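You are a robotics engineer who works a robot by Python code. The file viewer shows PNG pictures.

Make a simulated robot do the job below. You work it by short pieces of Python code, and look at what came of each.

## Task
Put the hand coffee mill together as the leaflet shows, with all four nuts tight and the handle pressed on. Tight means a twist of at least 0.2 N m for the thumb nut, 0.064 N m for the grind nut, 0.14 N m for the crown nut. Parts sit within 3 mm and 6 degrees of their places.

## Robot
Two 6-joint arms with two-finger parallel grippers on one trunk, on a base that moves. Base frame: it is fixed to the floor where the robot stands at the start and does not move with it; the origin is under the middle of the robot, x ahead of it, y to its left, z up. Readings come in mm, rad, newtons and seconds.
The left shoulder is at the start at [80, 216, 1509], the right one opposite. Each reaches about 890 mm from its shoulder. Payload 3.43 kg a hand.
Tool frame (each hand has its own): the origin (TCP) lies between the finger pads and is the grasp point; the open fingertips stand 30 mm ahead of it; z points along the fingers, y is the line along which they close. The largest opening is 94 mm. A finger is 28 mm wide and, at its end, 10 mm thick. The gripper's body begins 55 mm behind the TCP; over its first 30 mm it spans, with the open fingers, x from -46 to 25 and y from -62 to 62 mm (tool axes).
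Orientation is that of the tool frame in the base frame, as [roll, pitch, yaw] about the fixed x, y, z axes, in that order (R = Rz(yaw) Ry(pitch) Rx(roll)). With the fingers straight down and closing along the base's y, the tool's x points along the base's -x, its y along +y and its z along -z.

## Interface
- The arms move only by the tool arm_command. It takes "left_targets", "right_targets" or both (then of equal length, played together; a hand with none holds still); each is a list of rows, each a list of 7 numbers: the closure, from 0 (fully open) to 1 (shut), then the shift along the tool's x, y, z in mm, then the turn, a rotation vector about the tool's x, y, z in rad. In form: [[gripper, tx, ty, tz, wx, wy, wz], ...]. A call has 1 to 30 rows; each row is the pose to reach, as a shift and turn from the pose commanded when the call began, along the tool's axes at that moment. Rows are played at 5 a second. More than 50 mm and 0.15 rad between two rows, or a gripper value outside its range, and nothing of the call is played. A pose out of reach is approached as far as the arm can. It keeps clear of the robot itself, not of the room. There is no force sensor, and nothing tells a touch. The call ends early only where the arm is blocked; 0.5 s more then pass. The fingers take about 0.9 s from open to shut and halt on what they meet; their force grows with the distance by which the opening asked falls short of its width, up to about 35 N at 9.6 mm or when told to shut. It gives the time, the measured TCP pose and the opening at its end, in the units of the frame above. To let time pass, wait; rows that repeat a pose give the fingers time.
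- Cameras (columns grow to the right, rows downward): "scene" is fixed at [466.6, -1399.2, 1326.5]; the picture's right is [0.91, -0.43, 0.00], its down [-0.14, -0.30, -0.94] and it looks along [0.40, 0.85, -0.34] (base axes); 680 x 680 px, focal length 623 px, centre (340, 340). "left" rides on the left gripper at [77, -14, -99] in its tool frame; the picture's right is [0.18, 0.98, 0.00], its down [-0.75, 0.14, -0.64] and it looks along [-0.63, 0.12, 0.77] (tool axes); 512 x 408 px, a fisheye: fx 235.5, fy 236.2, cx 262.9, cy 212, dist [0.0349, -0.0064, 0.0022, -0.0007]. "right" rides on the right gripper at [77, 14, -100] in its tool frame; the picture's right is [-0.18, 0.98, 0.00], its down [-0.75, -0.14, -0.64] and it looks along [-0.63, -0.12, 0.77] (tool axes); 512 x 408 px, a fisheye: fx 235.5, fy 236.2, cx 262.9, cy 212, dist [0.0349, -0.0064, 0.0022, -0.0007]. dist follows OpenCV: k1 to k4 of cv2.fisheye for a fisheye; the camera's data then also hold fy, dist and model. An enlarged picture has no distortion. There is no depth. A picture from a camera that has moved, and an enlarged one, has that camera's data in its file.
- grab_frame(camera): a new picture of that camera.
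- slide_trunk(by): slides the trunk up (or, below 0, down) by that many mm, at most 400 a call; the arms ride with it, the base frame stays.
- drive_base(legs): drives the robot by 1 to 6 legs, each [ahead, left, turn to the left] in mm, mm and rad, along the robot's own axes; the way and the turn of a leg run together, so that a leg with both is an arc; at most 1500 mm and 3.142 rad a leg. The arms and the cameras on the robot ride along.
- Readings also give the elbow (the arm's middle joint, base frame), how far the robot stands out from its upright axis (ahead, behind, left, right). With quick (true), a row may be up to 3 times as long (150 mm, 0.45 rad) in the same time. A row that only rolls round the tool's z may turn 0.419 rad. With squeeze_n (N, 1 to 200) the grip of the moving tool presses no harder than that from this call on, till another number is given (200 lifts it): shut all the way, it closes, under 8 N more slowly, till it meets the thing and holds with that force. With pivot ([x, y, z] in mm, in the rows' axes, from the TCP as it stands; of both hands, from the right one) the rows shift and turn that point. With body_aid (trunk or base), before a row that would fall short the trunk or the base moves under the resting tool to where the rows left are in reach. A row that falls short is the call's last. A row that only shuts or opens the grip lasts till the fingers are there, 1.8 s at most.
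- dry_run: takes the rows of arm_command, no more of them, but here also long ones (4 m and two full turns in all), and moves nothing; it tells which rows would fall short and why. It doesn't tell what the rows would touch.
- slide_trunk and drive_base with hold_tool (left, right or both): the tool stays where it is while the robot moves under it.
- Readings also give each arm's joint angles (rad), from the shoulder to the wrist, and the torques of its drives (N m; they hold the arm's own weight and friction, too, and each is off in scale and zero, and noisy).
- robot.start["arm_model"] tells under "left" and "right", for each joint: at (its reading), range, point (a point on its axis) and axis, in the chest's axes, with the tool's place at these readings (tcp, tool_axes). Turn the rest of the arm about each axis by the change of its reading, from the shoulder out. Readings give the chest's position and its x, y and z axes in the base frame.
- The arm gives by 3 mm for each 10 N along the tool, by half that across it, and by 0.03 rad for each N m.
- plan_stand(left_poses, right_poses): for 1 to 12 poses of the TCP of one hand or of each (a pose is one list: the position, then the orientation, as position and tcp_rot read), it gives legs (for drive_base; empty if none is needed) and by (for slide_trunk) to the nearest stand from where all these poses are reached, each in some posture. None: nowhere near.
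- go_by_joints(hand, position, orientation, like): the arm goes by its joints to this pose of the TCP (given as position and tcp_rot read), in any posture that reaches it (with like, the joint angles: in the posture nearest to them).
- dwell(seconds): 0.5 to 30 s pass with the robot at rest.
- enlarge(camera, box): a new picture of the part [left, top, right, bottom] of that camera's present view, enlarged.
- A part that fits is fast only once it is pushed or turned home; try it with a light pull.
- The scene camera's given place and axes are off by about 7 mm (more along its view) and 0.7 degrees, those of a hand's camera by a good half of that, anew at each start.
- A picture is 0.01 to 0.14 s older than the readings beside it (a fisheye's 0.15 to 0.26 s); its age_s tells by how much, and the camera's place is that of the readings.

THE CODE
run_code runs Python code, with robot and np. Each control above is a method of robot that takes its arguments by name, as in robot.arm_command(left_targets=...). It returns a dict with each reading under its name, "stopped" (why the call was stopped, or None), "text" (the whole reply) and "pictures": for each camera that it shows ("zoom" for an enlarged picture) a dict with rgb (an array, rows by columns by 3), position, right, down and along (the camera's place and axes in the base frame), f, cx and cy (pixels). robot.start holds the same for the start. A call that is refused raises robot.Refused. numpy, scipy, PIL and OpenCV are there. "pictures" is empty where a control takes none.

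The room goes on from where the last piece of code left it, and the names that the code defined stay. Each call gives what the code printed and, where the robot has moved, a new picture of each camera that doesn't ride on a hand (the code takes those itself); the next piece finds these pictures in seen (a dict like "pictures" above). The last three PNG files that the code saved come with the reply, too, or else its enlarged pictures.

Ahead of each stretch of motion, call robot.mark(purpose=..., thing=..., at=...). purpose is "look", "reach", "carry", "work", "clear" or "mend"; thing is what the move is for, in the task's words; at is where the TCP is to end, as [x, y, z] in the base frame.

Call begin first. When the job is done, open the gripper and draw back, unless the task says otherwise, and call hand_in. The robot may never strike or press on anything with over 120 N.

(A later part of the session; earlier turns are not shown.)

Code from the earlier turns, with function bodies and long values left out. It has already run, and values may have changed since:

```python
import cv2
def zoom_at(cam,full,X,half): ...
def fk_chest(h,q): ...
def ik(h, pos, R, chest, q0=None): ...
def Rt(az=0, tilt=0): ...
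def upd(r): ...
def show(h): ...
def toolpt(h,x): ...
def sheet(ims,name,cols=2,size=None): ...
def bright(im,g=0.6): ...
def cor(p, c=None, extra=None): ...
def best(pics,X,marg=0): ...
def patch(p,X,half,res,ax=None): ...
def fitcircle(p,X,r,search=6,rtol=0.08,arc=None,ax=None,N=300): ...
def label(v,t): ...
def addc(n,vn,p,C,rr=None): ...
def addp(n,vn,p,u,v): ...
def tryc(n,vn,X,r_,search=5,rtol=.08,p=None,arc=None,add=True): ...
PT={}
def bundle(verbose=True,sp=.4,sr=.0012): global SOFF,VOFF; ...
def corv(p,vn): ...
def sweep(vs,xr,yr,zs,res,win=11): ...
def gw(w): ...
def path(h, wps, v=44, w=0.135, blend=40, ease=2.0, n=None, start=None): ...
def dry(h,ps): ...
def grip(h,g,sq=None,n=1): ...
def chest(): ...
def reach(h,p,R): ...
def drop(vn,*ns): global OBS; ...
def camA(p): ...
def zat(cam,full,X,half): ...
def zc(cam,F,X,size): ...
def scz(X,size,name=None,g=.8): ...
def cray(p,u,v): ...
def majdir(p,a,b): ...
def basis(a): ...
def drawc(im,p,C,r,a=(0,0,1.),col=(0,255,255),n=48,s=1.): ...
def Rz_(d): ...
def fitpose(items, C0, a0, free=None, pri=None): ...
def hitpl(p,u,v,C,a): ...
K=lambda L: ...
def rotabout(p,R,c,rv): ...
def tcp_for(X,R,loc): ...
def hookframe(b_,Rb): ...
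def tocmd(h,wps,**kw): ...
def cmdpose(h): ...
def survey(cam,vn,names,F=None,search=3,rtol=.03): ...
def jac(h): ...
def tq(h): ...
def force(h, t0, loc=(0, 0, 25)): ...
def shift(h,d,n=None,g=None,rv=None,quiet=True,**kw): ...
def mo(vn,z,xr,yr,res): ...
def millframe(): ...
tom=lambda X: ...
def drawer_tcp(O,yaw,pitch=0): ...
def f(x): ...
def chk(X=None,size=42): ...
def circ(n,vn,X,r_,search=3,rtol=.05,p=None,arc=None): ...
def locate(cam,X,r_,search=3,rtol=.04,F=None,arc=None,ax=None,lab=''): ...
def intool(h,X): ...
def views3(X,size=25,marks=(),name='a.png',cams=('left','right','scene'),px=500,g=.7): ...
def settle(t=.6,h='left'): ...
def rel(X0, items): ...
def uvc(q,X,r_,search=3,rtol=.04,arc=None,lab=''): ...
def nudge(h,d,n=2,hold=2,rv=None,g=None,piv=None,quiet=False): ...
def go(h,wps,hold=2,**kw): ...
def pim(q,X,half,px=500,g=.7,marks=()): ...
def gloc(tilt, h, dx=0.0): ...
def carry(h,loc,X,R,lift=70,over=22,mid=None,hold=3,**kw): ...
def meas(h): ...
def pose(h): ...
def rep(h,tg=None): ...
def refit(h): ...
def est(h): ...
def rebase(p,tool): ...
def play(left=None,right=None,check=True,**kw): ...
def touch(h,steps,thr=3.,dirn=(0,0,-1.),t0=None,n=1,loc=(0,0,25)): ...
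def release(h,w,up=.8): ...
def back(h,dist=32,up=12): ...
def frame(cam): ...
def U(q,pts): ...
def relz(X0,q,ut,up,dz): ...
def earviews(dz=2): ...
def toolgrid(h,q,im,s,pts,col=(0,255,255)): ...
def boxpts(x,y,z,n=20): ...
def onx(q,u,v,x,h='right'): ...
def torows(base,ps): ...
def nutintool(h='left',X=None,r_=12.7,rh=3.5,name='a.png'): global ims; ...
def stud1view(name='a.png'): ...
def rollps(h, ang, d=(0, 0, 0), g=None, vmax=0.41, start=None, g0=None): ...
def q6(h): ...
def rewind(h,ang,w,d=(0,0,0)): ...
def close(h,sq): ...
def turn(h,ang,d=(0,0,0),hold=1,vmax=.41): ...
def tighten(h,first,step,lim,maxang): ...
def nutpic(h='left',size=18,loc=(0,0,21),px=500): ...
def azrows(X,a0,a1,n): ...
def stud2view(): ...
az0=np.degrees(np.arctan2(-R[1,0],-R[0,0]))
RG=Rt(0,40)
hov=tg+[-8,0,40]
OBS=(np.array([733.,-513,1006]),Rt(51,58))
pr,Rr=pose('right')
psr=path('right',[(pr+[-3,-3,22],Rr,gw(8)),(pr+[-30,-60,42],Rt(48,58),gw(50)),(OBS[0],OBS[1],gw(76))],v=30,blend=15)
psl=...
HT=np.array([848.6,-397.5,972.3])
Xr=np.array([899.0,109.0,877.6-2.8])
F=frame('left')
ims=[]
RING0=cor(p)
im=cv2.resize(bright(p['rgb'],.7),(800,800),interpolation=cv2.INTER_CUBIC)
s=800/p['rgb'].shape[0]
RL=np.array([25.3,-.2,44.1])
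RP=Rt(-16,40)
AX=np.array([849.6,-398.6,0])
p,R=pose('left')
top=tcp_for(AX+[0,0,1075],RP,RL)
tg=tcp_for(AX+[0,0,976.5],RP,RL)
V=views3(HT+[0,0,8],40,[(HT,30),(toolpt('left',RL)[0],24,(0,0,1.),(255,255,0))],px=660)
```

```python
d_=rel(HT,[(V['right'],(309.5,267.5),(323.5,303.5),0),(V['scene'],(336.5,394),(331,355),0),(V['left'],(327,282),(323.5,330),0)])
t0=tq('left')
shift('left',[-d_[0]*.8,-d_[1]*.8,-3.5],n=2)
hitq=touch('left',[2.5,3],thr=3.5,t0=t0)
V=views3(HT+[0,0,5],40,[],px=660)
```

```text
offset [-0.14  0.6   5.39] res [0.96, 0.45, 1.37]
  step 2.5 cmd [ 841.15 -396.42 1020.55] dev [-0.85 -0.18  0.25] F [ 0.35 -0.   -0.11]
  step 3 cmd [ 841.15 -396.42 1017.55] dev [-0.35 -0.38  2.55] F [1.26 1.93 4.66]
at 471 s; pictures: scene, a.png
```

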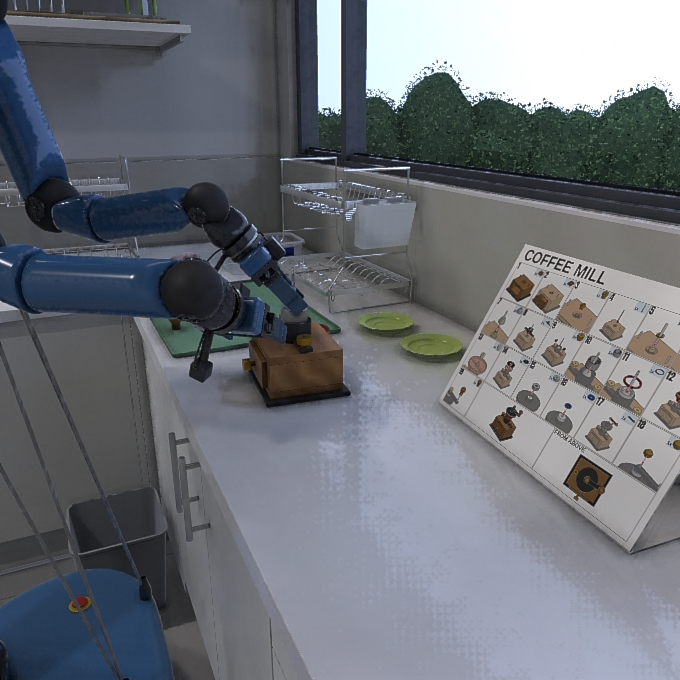

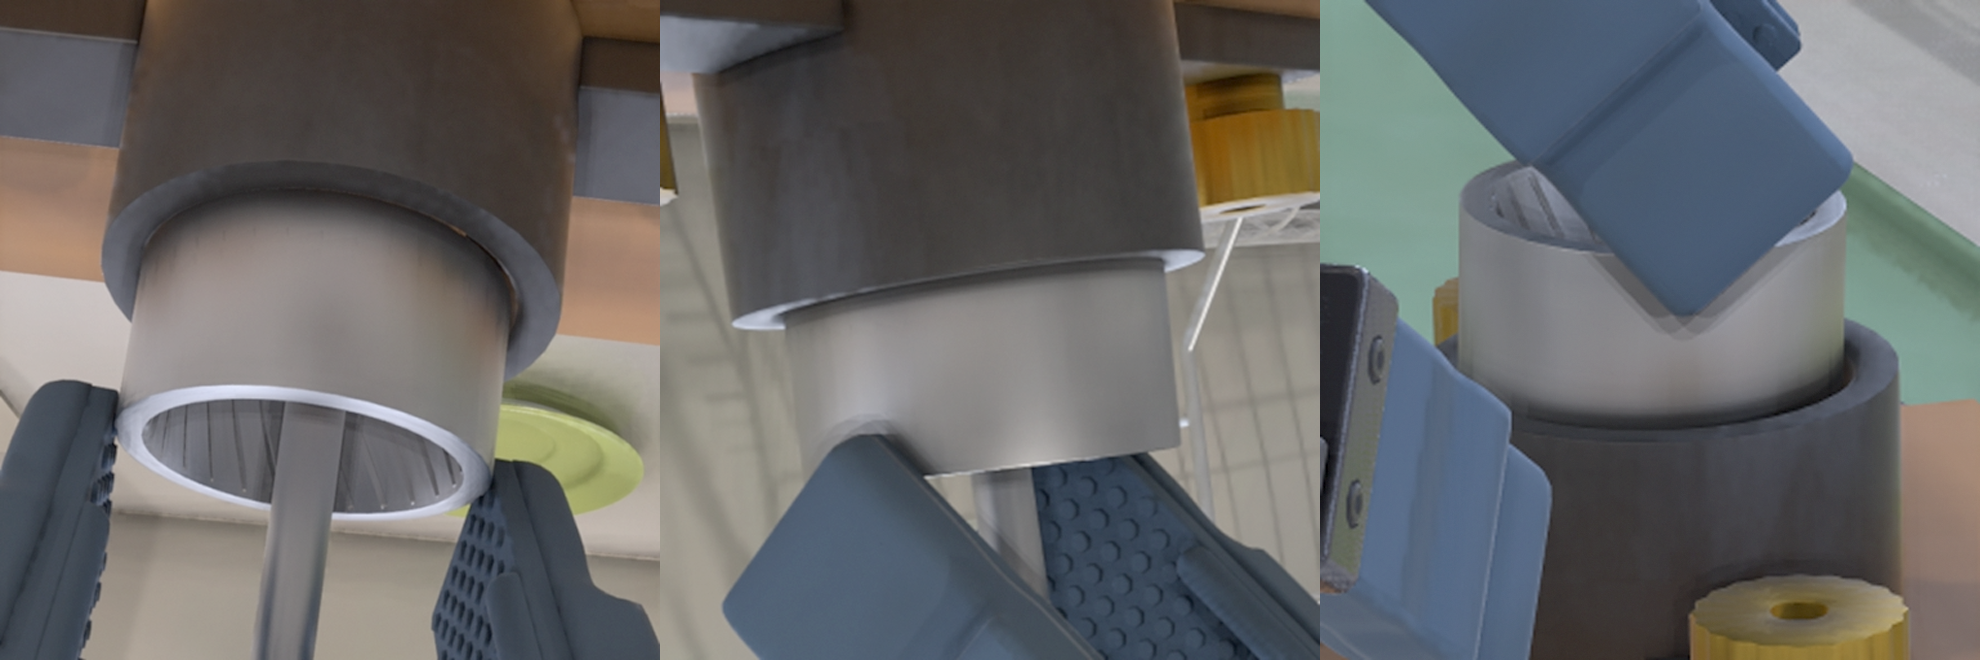

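```python
shift('left',[1.2,.6,1.2],n=1); print(force('left',t0))
hitq=touch('left',[2.5,3],thr=3.5,t0=t0)
V=views3(HT+[0,0,5],40,[],px=660)
```

```text
[2.39 0.13 0.91]
  step 2.5 cmd [ 842.35 -395.82 1016.25] dev [-1.45 -1.38  2.55] F [2.01 2.12 3.03]
  step 3 cmd [ 842.35 -395.82 1013.25] dev [ 0.65 -0.98  0.25] F [ 4.44 -1.12  0.37]
at 474 s; pictures: scene, a.png
```

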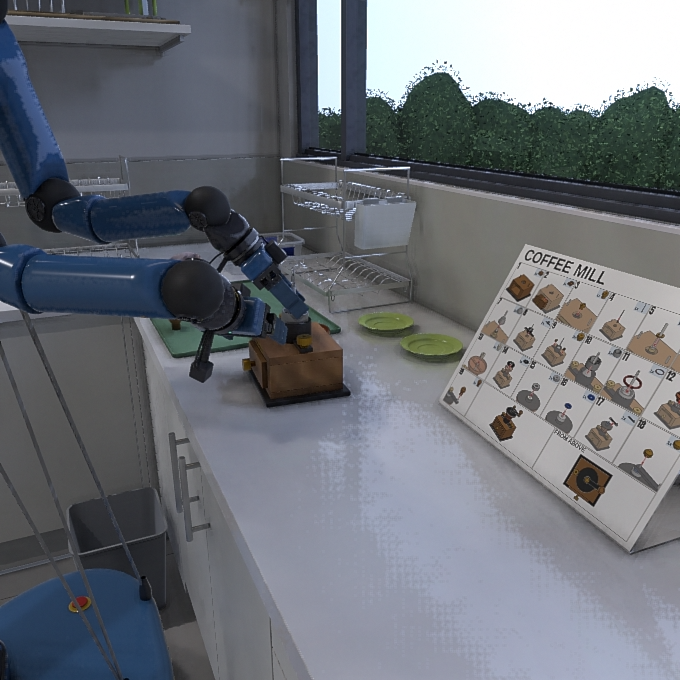

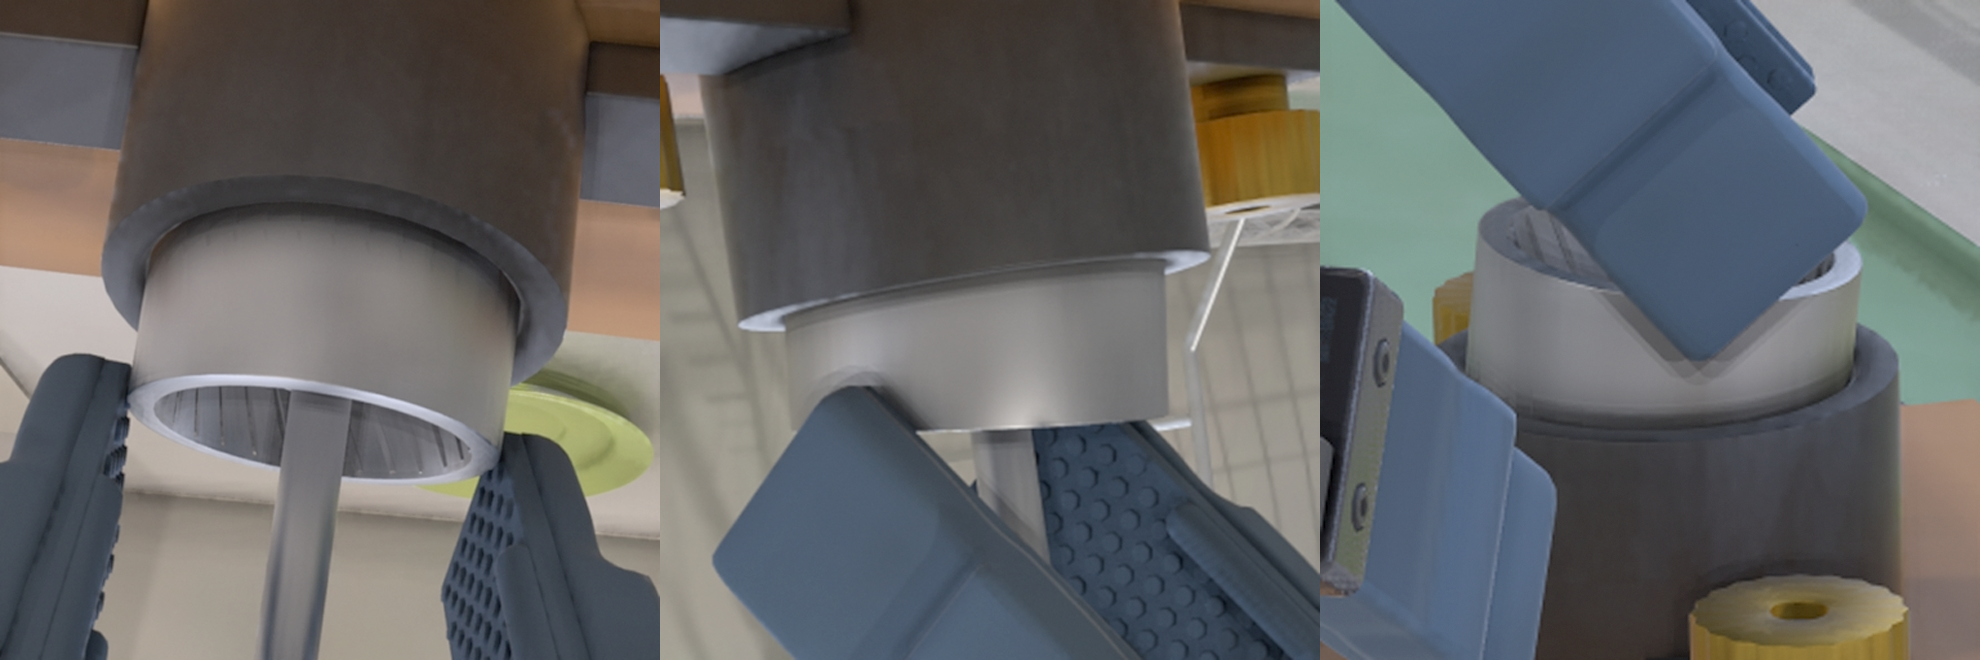

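```python
p,R=pose('left'); n_=R[:,1]
nudge('left',[.5,0,0],n=2,hold=1,rv=-n_*np.radians(6),piv=[850,-398,969.]); print(force('left',t0))
V=views3(HT+[0,0,5],40,[],px=660)
```

```text
t=475.0 left cmd [ 838.45 -394.56 1012.17] w 47.0 meas-cmd [ 0.05 -1.24  1.43] rot [-3.51  1.88  1.64] q [-0.81  0.16  1.52 -0.45 -1.    0.65] tq [ 0.15 11.6   9.6  -0.65  0.62 -0.02]
[ 3.33 -1.83 -2.36]
at 476 s; pictures: scene, a.png
```

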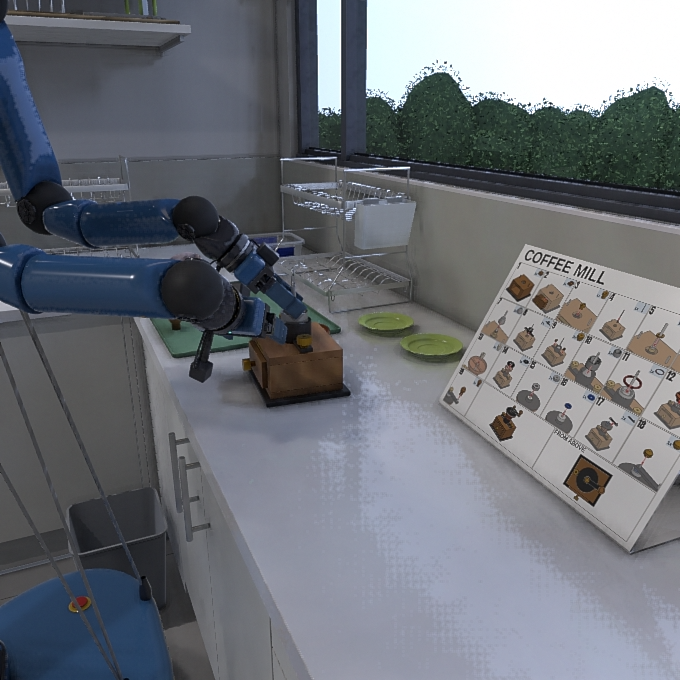

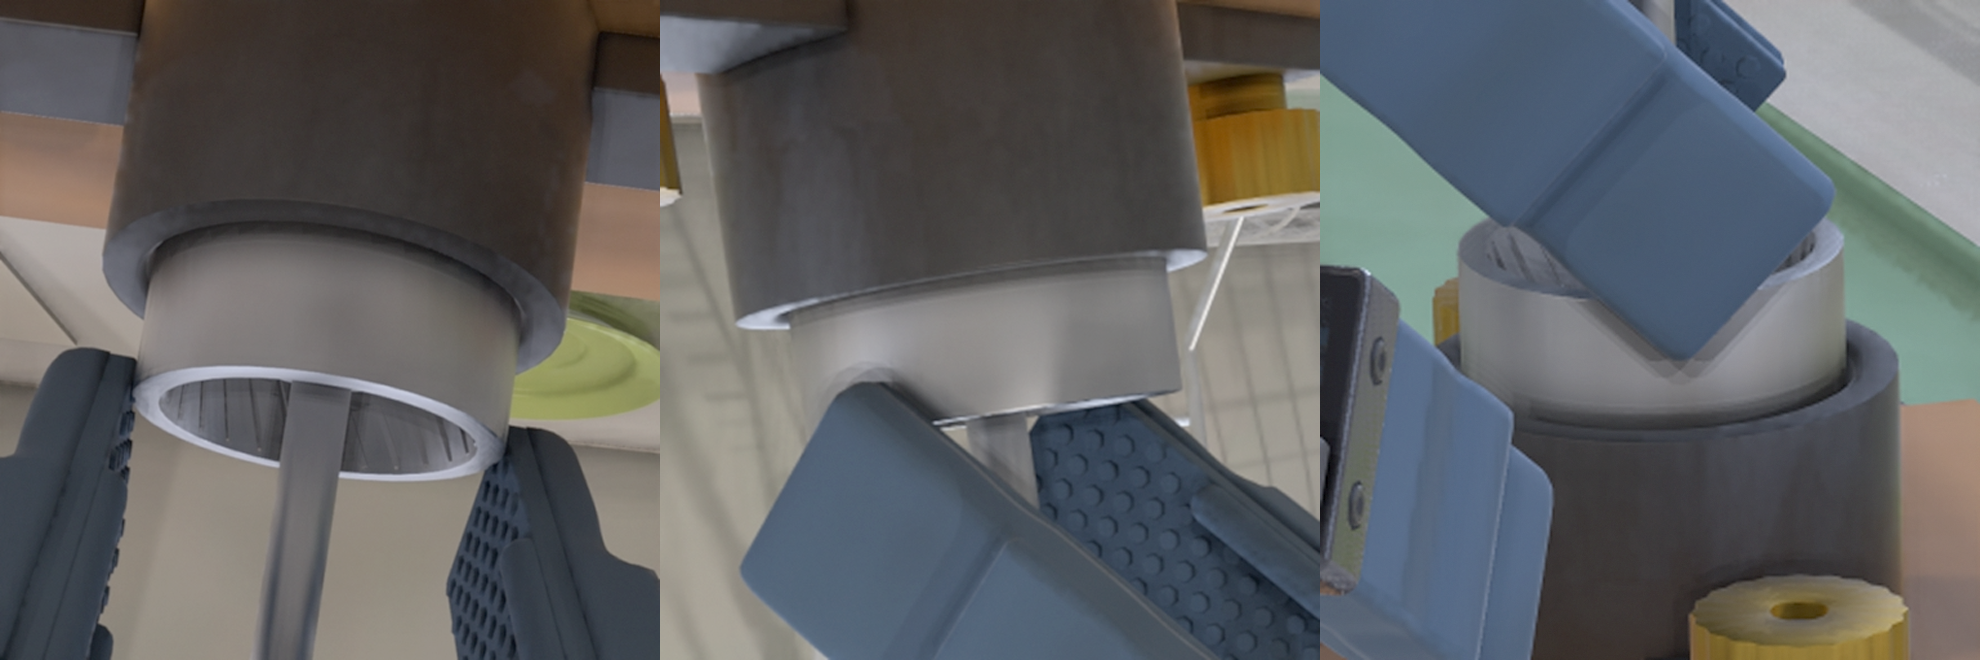

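```python
t1=tq('left')
shift('left',[.5,-.1,-6.5],n=2); print(force('left',t1))
hitq=touch('left',[2.2,1.3],thr=3.5,t0=t1)
V=views3(HT+[0,0,5],40,[],px=660)
```

```text
[-1.86  1.02  1.35]
  step 2.2 cmd [ 838.95 -394.66 1003.47] dev [-0.15 -1.54  1.33] F [-3.5   1.28  2.06]
  step 1.3 cmd [ 838.95 -394.66 1002.17] dev [-0.25 -1.64  2.53] F [-4.81  3.12  6.7 ]
at 478 s; pictures: scene, a.png
```

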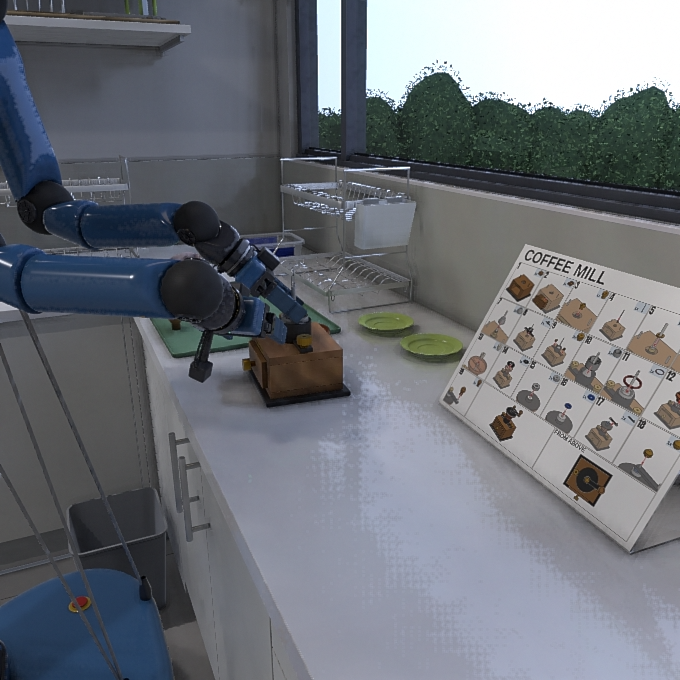

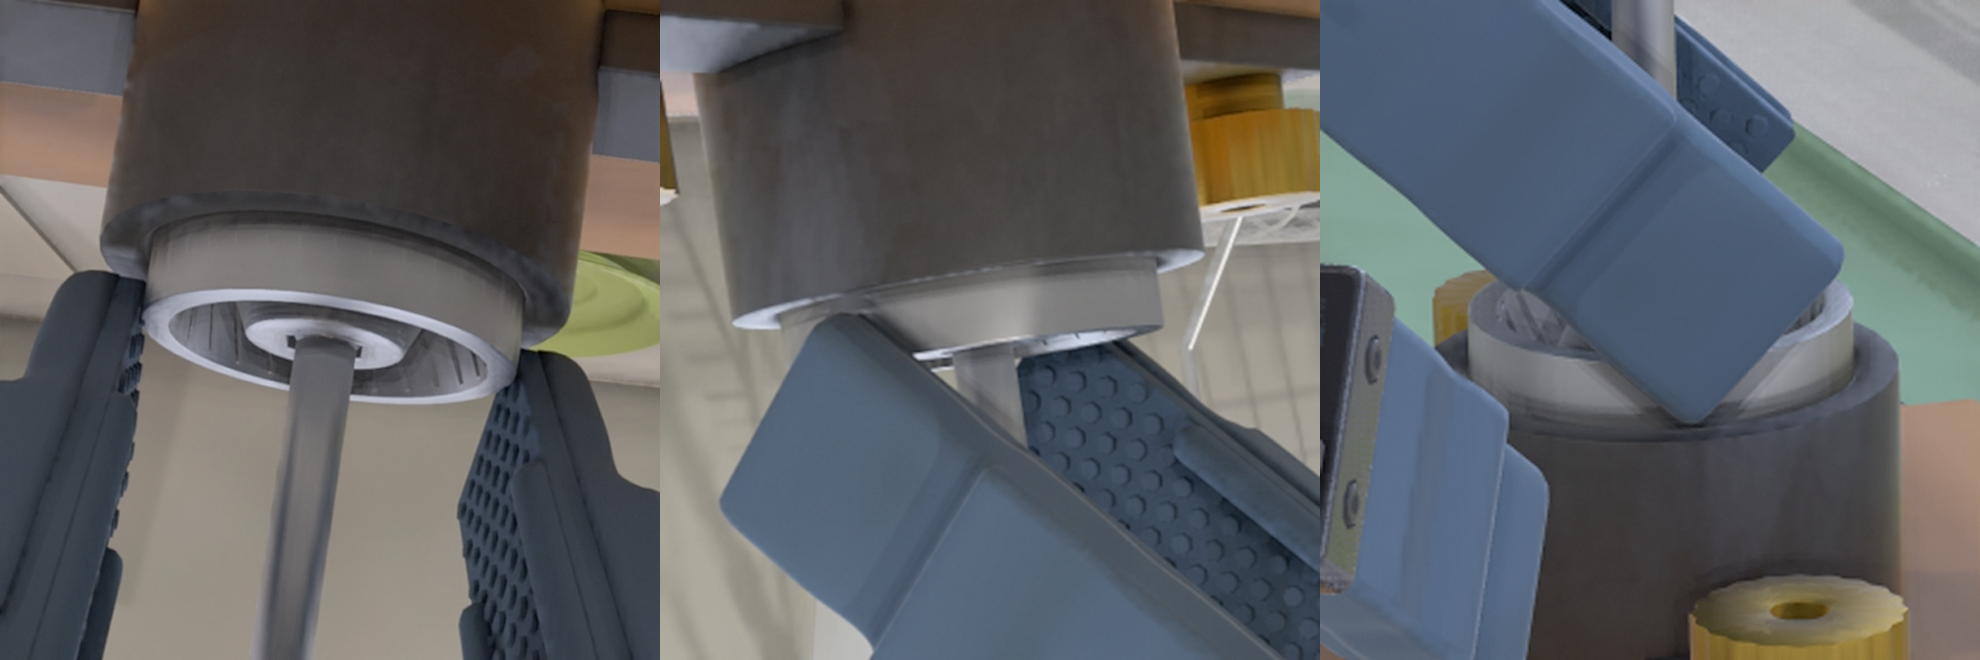

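```python
robot.mark(purpose='clear',thing='ring burr',at=back('left').round().tolist())
release('left',58,up=1.2)
RG=Rt(45,40); GL=gloc(40,3.3); Xg=np.array([785.1,121.8,862.5])
tg=tcp_for(Xg,RG,GL); hov=tg+[-5,-5,40]
b=back('left',34,20); p,R=pose('left')
robot.mark(purpose='reach',thing='red gasket',at=hov.round().tolist())
go('left',[(b,R,gw(58)),(b+[-8,70,25],Rt(-10,43),gw(62)),((hov+[-5,-90,55]),Rt(36,40),gw(76)),(hov,RG,gw(76))],hold=3)
F=frame('left'); ims=[]
C1=locate('left',PT['gasket'],30,F=F,rtol=.03)
p=zc('left',F,PT['gasket'],42); GAS0=cor(p)
sheet([cv2.resize(bright(p['rgb'],.7),(800,800),interpolation=cv2.INTER_CUBIC),ims[0]],'a.png',2)
V=views3(HT,42,[(HT+[0,0,8],24)],cams=('right','scene'),name='b.png',px=700)
```

```text
t=483.4 left cmd [773.91 110.61 931.5 ] w 75.6 meas-cmd [ 0.59 -0.71 -0.1 ] rot [ 1.34 -4.14  1.52] q [ 0.25 -0.21  1.71 -0.43 -0.92  0.69] tq [ 0.44  5.06  8.69 -0.45  0.59 -0.05]
at 484 s; pictures: scene, a.png, b.png
```

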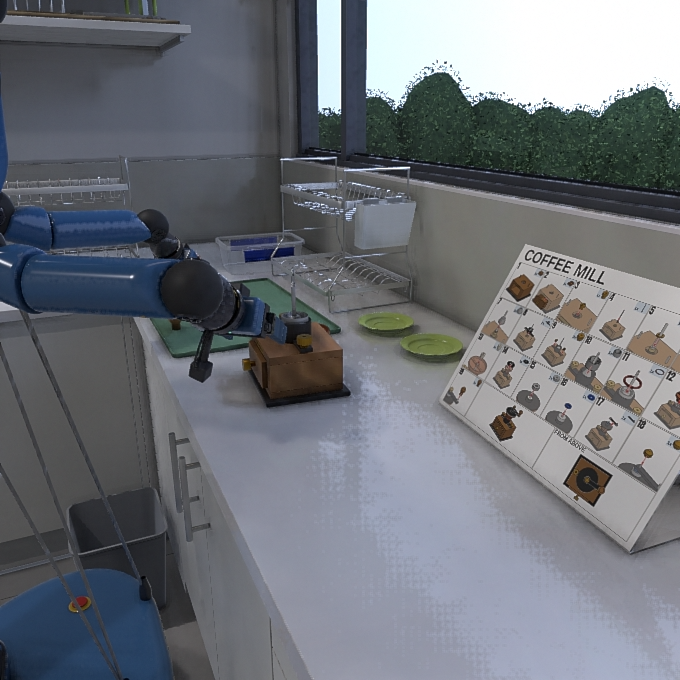

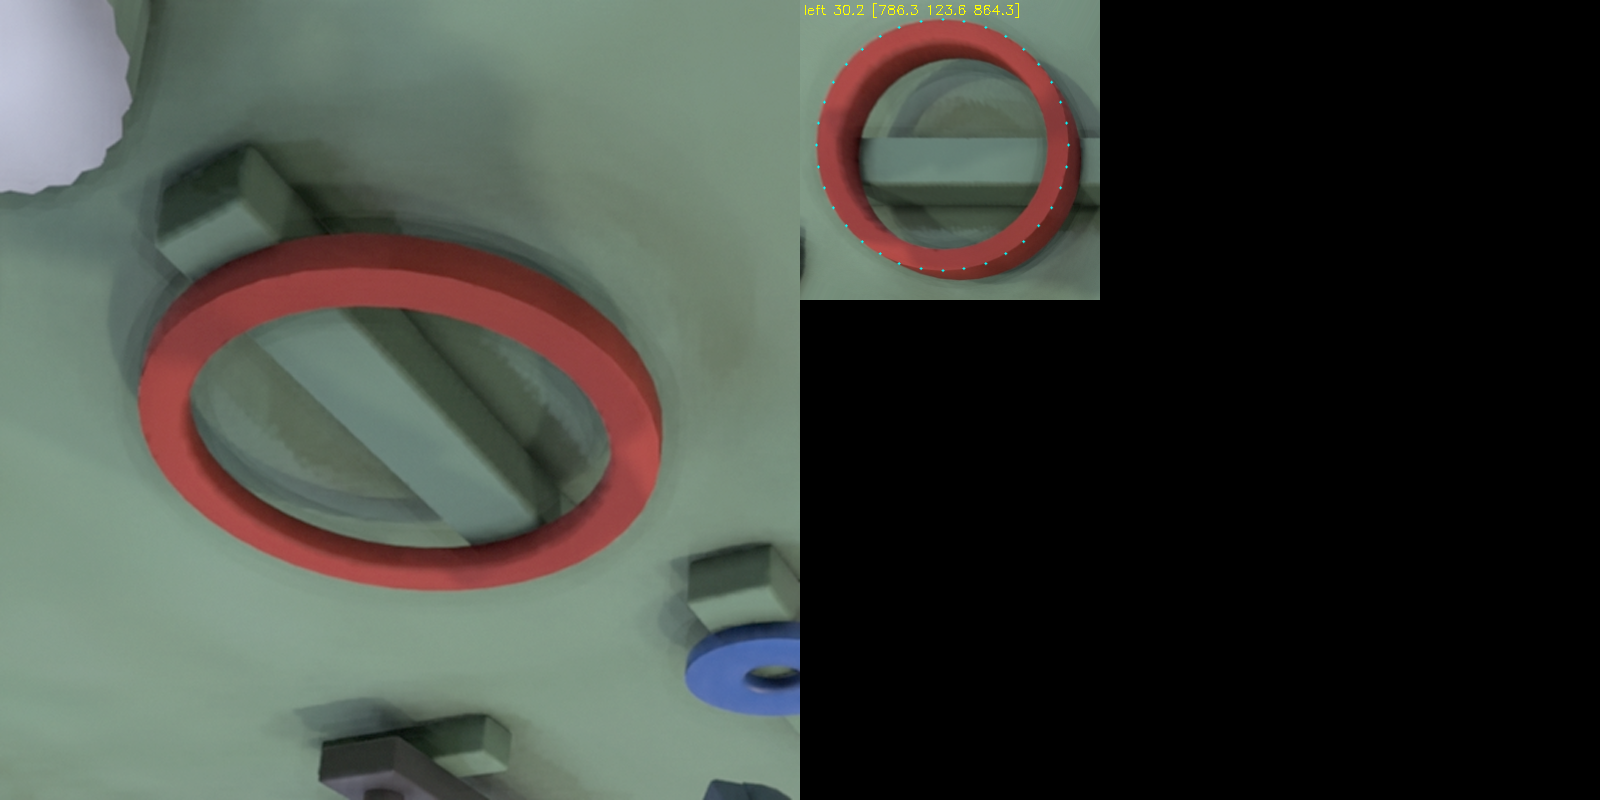

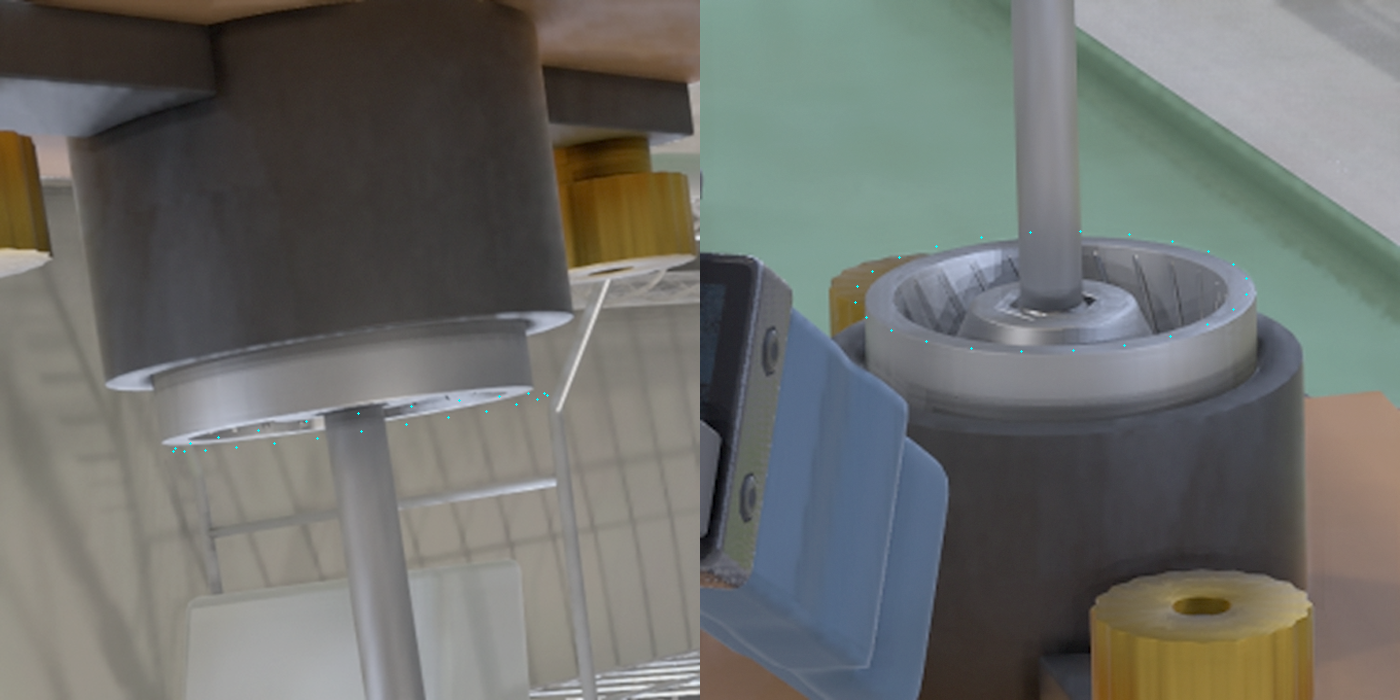

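```python
GL=gloc(40,3.3); Xg=np.array([785.7,122.8,862.4]); tg=tcp_for(Xg,RG,GL)
robot.mark(purpose='reach',thing='red gasket',at=tg.round().tolist())
go('left',[(tg+[-1,-1,15],RG,gw(72)),(tg,RG,gw(70))],v=22,hold=1)
close('left',12); settle(.7)
F=frame('left'); ims=[]
C1=locate('left',Xg+[0,0,1.9],30,F=F,rtol=.03)
p=zc('left',F,PT['gasket'],42); GAS0=cor(p); im=cv2.resize(bright(p['rgb'],.7),(800,800),interpolation=cv2.INTER_CUBIC); s=800/p['rgb'].shape[0]
for z in(860.3,864.3): drawc(im,GAS0,[785.8,122.9,z],30,s=s,n=60)
sheet([im,ims[0]],'a.png',2); print(intool('left',[785.8,122.9,860.3]))
```

```text
t=485.4 left cmd [779.51 116.61 891.4 ] w 70.8 meas-cmd [ 0.09  1.19 -2.  ] rot [-6.16 -3.16 -1.32] q [ 0.28 -0.16  1.54 -0.45 -0.8   0.73] tq [ 0.18  5.82  7.98 -0.55  0.67  0.02]
t=488.2 left cmd [779.51 116.61 891.4 ] w 59.2 meas-cmd [-1.31 -0.31 -1.1 ] rot [-2.41 -3.65 -0.4 ] q [ 0.27 -0.16  1.53 -0.45 -0.8   0.74] tq [ 0.26  4.86  7.68 -0.36  0.49  0.01]
[13.17  0.   29.55]
at 490 s; pictures: scene, a.png
```

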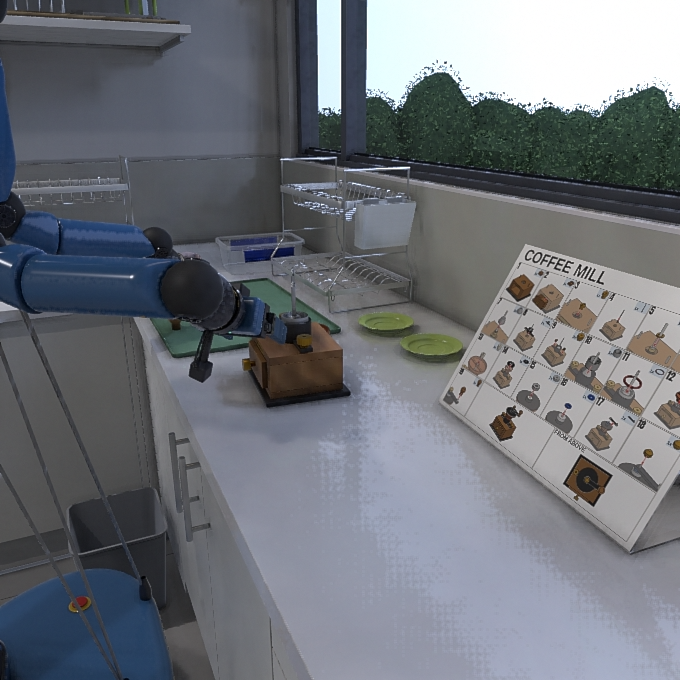

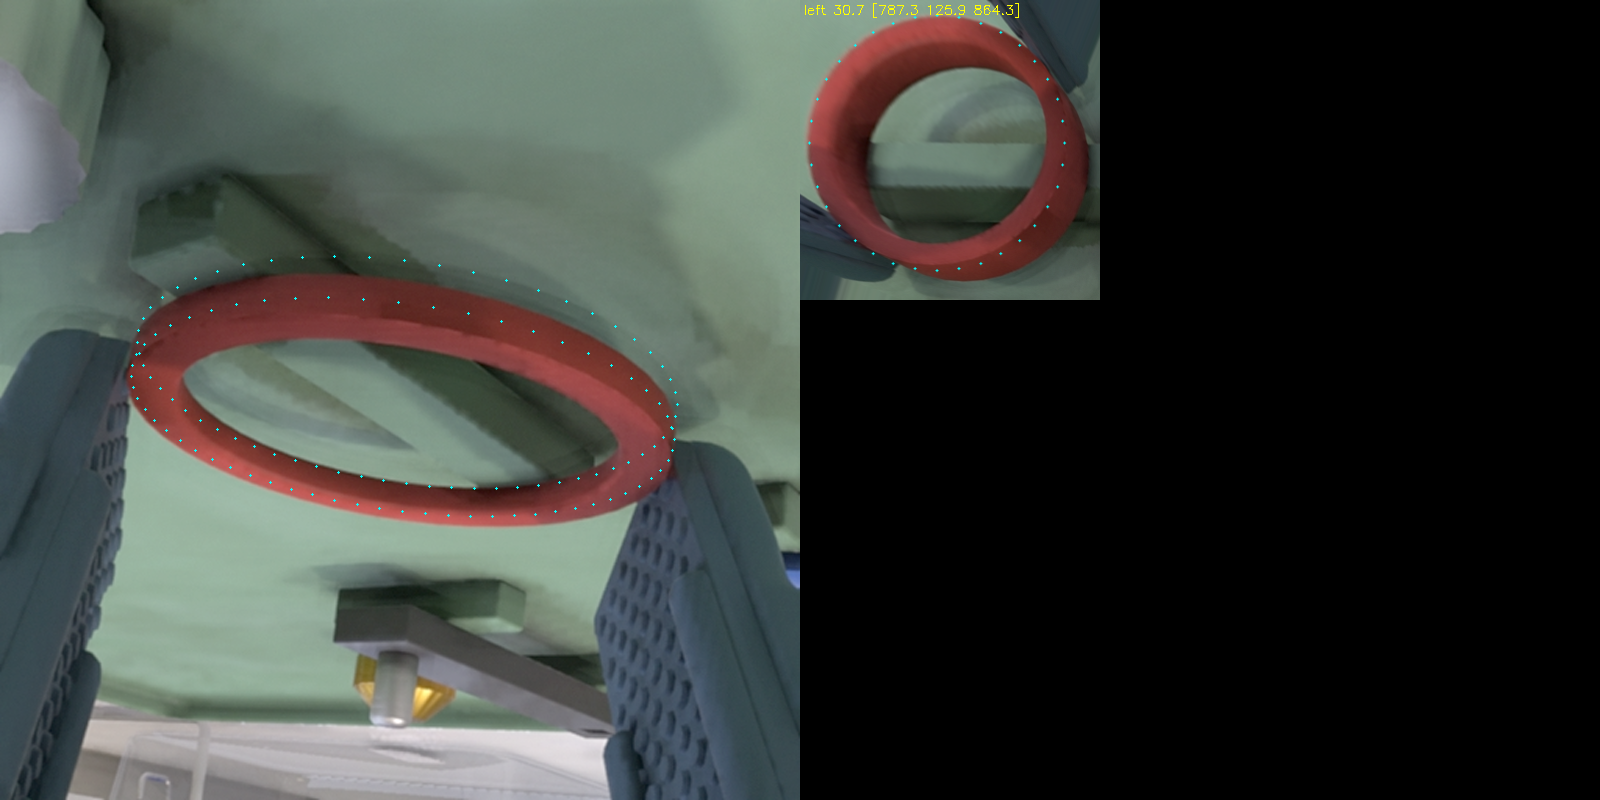

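```python
GL=np.array([12.2,.3,28.4]); RP=Rt(-16,40); AX=np.array([850.4,-398.3,0])
p,R=pose('left')
top=tcp_for(AX+[0,0,1076],RP,GL); tg=tcp_for(AX+[0,0,985],RP,GL); print(top,tg)
robot.mark(purpose='carry',thing='red gasket',at=tg.round().tolist())
go('left',[(p+[0,-2,60],R),([820,-150,1075],Rt(12,40)),(top+[0,50,8],RP),(top,RP),(top-[0,0,30],RP),(tg,RP)],blend=18,hold=3)
V=views3(HT+[0,0,10],40,[],px=660)
```

```text
[ 841.75 -396.13 1105.6 ] [ 841.75 -396.13 1014.6 ]
t=494.8 left cmd [ 841.75 -396.13 1014.6 ] w 59.2 meas-cmd [-1.95 -0.47  1.9 ] rot [-0.68 -0.71 -1.72] q [-0.79  0.21  1.51 -0.36 -1.11  0.57] tq [ 0.65 11.87  8.73 -0.4   0.58 -0.08]
at 495 s; pictures: scene, a.png
```

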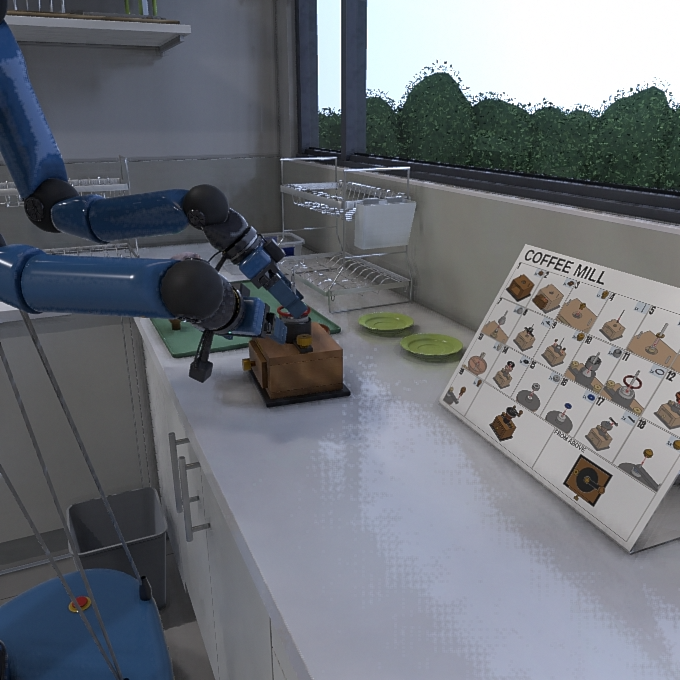

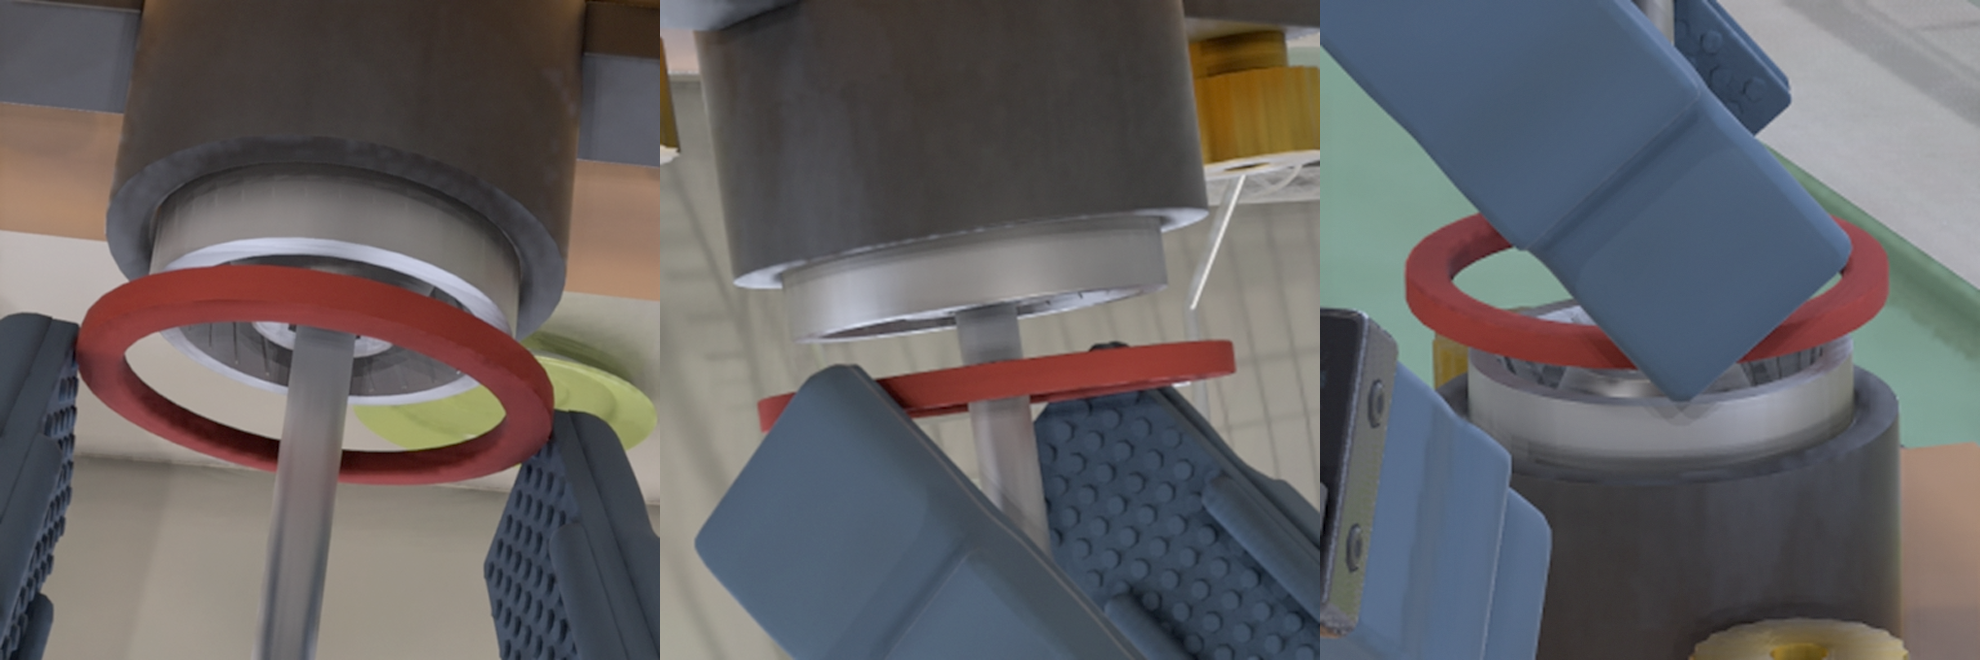

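```python
RT=HT+[0,0,8]
d_=rel(RT,[(V['right'],(320,313),(335.5,371),0),(V['scene'],(341.5,345),(327,292),0)])
d3=rel(RT,[(V['right'],(320,313),(335.5,371),0),(V['scene'],(341.5,345),(327,292),0),(V['left'],(335.5,315),(315.5,377),4)])
t0=tq('left')
nudge('left',[-d3[0]*.75,-d3[1]*.75,-5],n=2,hold=2)
V=views3(HT+[0,0,10],40,[],px=660)
```

```text
offset [-2.   -0.78  7.42] res [0.02, 0.02]
offset [-2.43 -1.01  6.89] res [0.57, 0.67, 1.21]
t=496.2 left cmd [ 843.57 -395.38 1009.6 ] w 59.2 meas-cmd [ 0.13 -0.12  0.9 ] rot [-0.68 -0.71 -1.72] q [-0.79  0.21  1.49 -0.36 -1.1   0.57] tq [ 0.46 11.61  8.99 -0.44  0.59 -0.01]
at 497 s; pictures: scene, a.png
```

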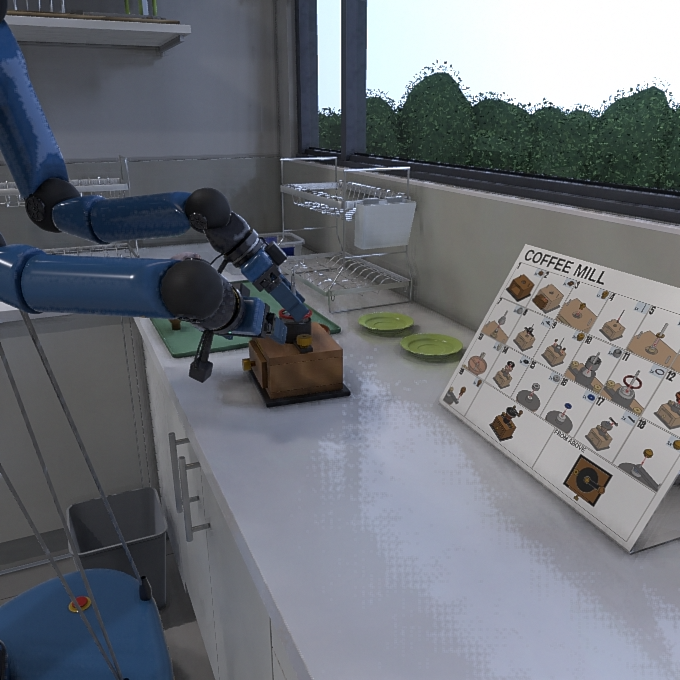

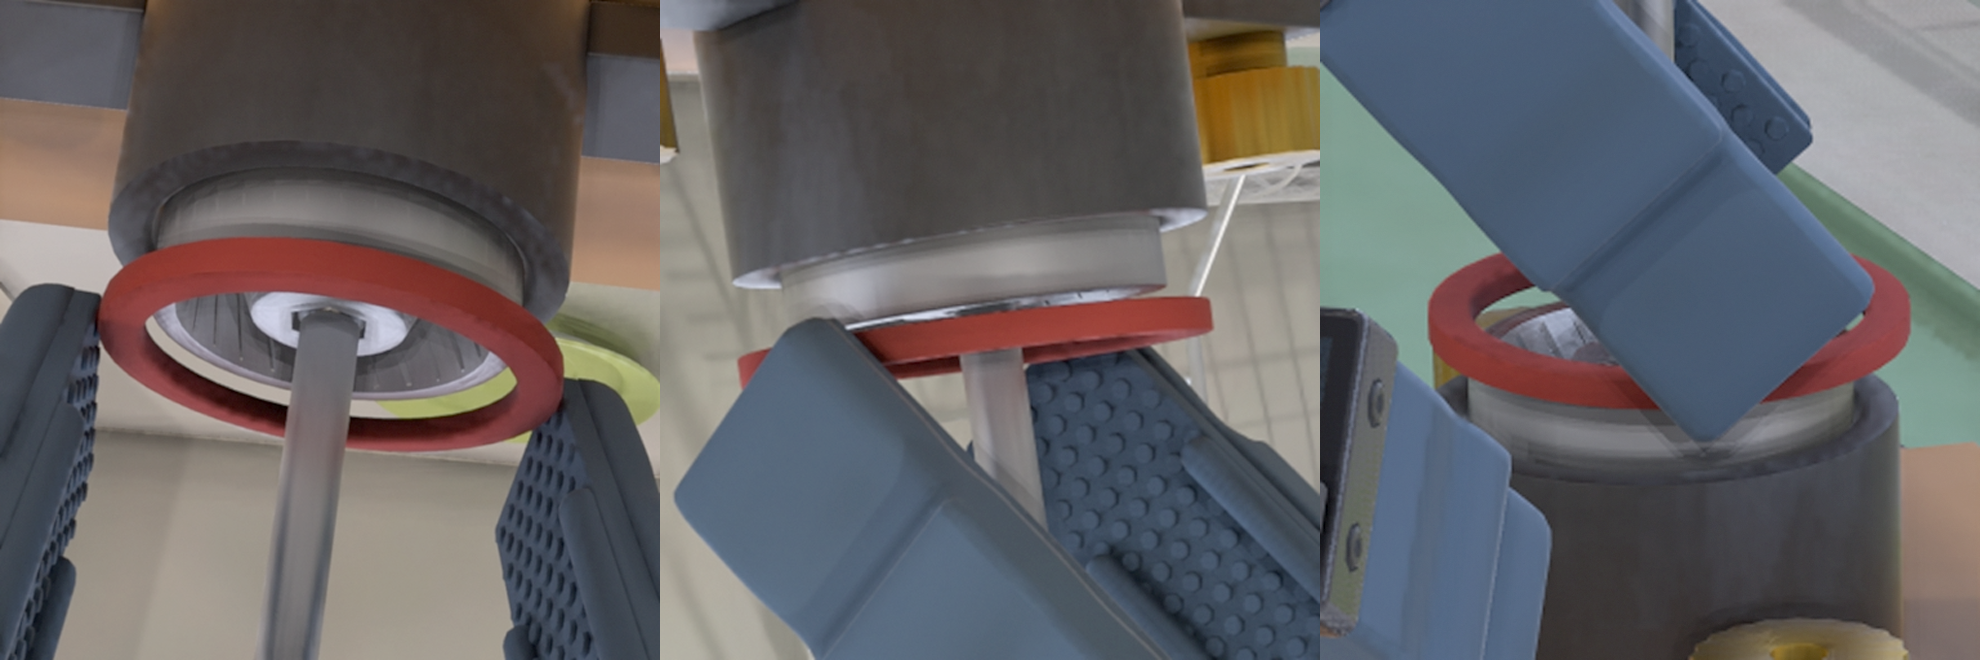

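```python
shift('left',[-.7,.3,-1.2],n=1)
hitq=touch('left',[3.0],thr=3,t0=t0)
V=views3(HT+[0,0,10],40,[],px=660)
```

```text
step 3.0 cmd [ 842.87 -395.08 1005.4 ] dev [-0.17 -1.22  0.7 ] F [-0.48 -1.69  0.44]
at 498 s; pictures: scene, a.png
```

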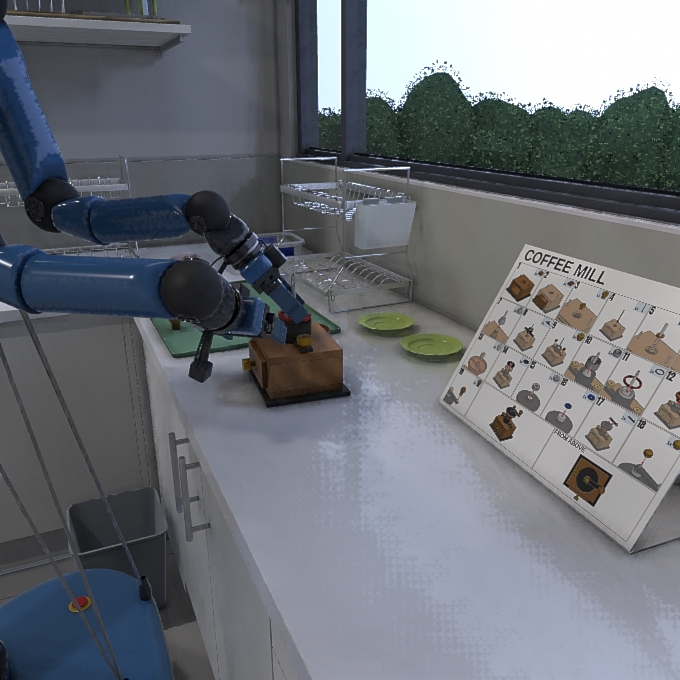

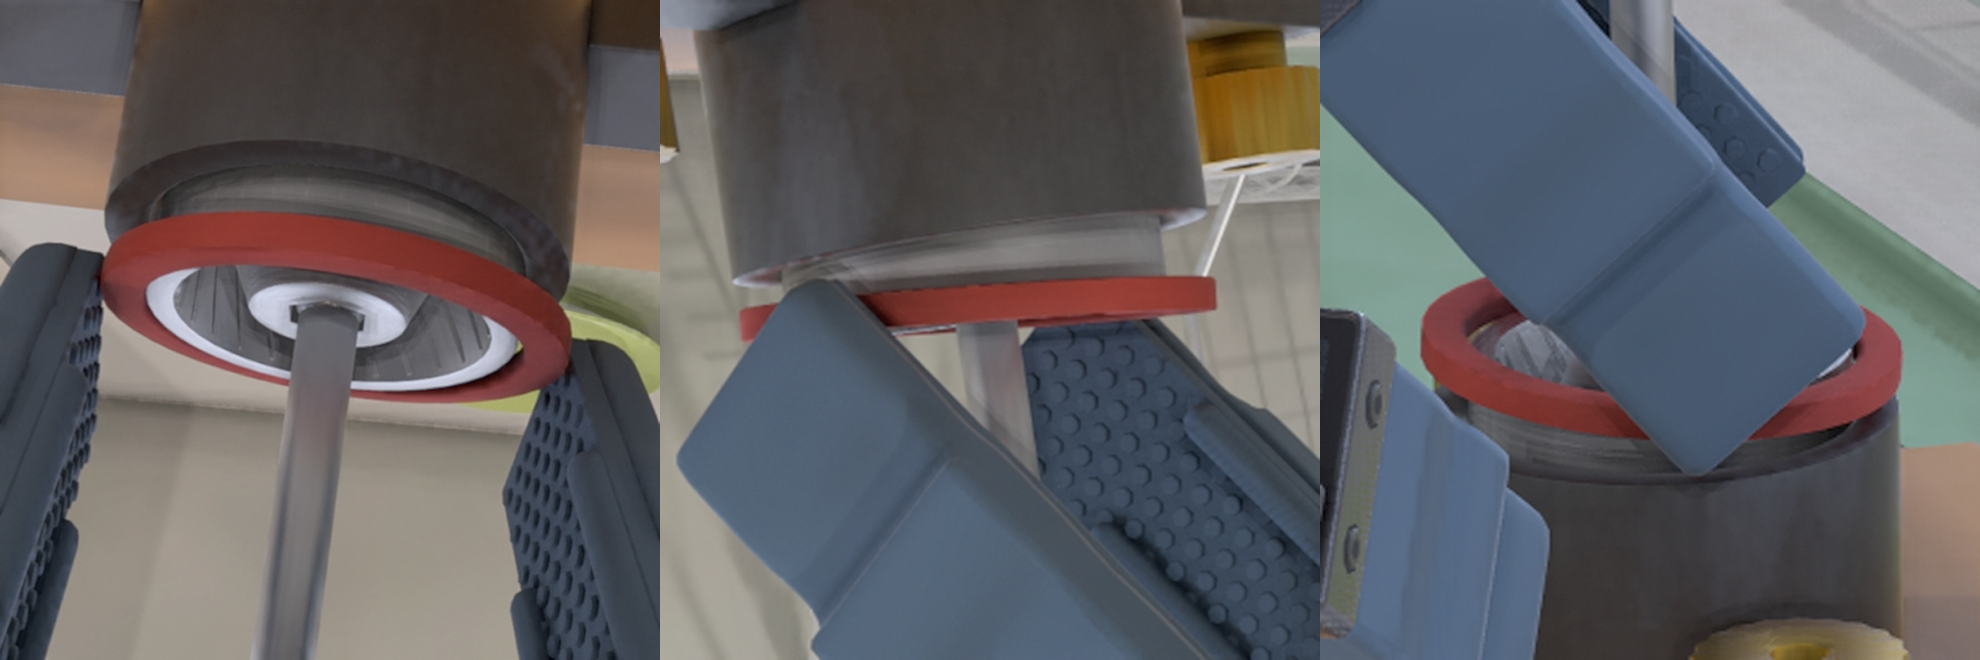

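```python
p,R=pose('left'); n_=R[:,1]
nudge('left',[-.6,-.1,-1.0],n=2,hold=1,rv=-n_*np.radians(5),piv=toolpt('left',GL)[0]+[0,0,2]); print(force('left',t0))
V=views3(HT+[0,0,10],40,[],px=660)
```

```text
t=499.1 left cmd [ 839.99 -394.52 1003.52] w 59.2 meas-cmd [-1.39 -0.08  0.98] rot [-3.42  2.43 -3.29] q [-0.81  0.17  1.49 -0.43 -0.99  0.64] tq [ 0.94 11.02  9.   -0.58  0.62  0.03]
[-0.07 -0.72 -0.48]
at 500 s; pictures: scene, a.png
```

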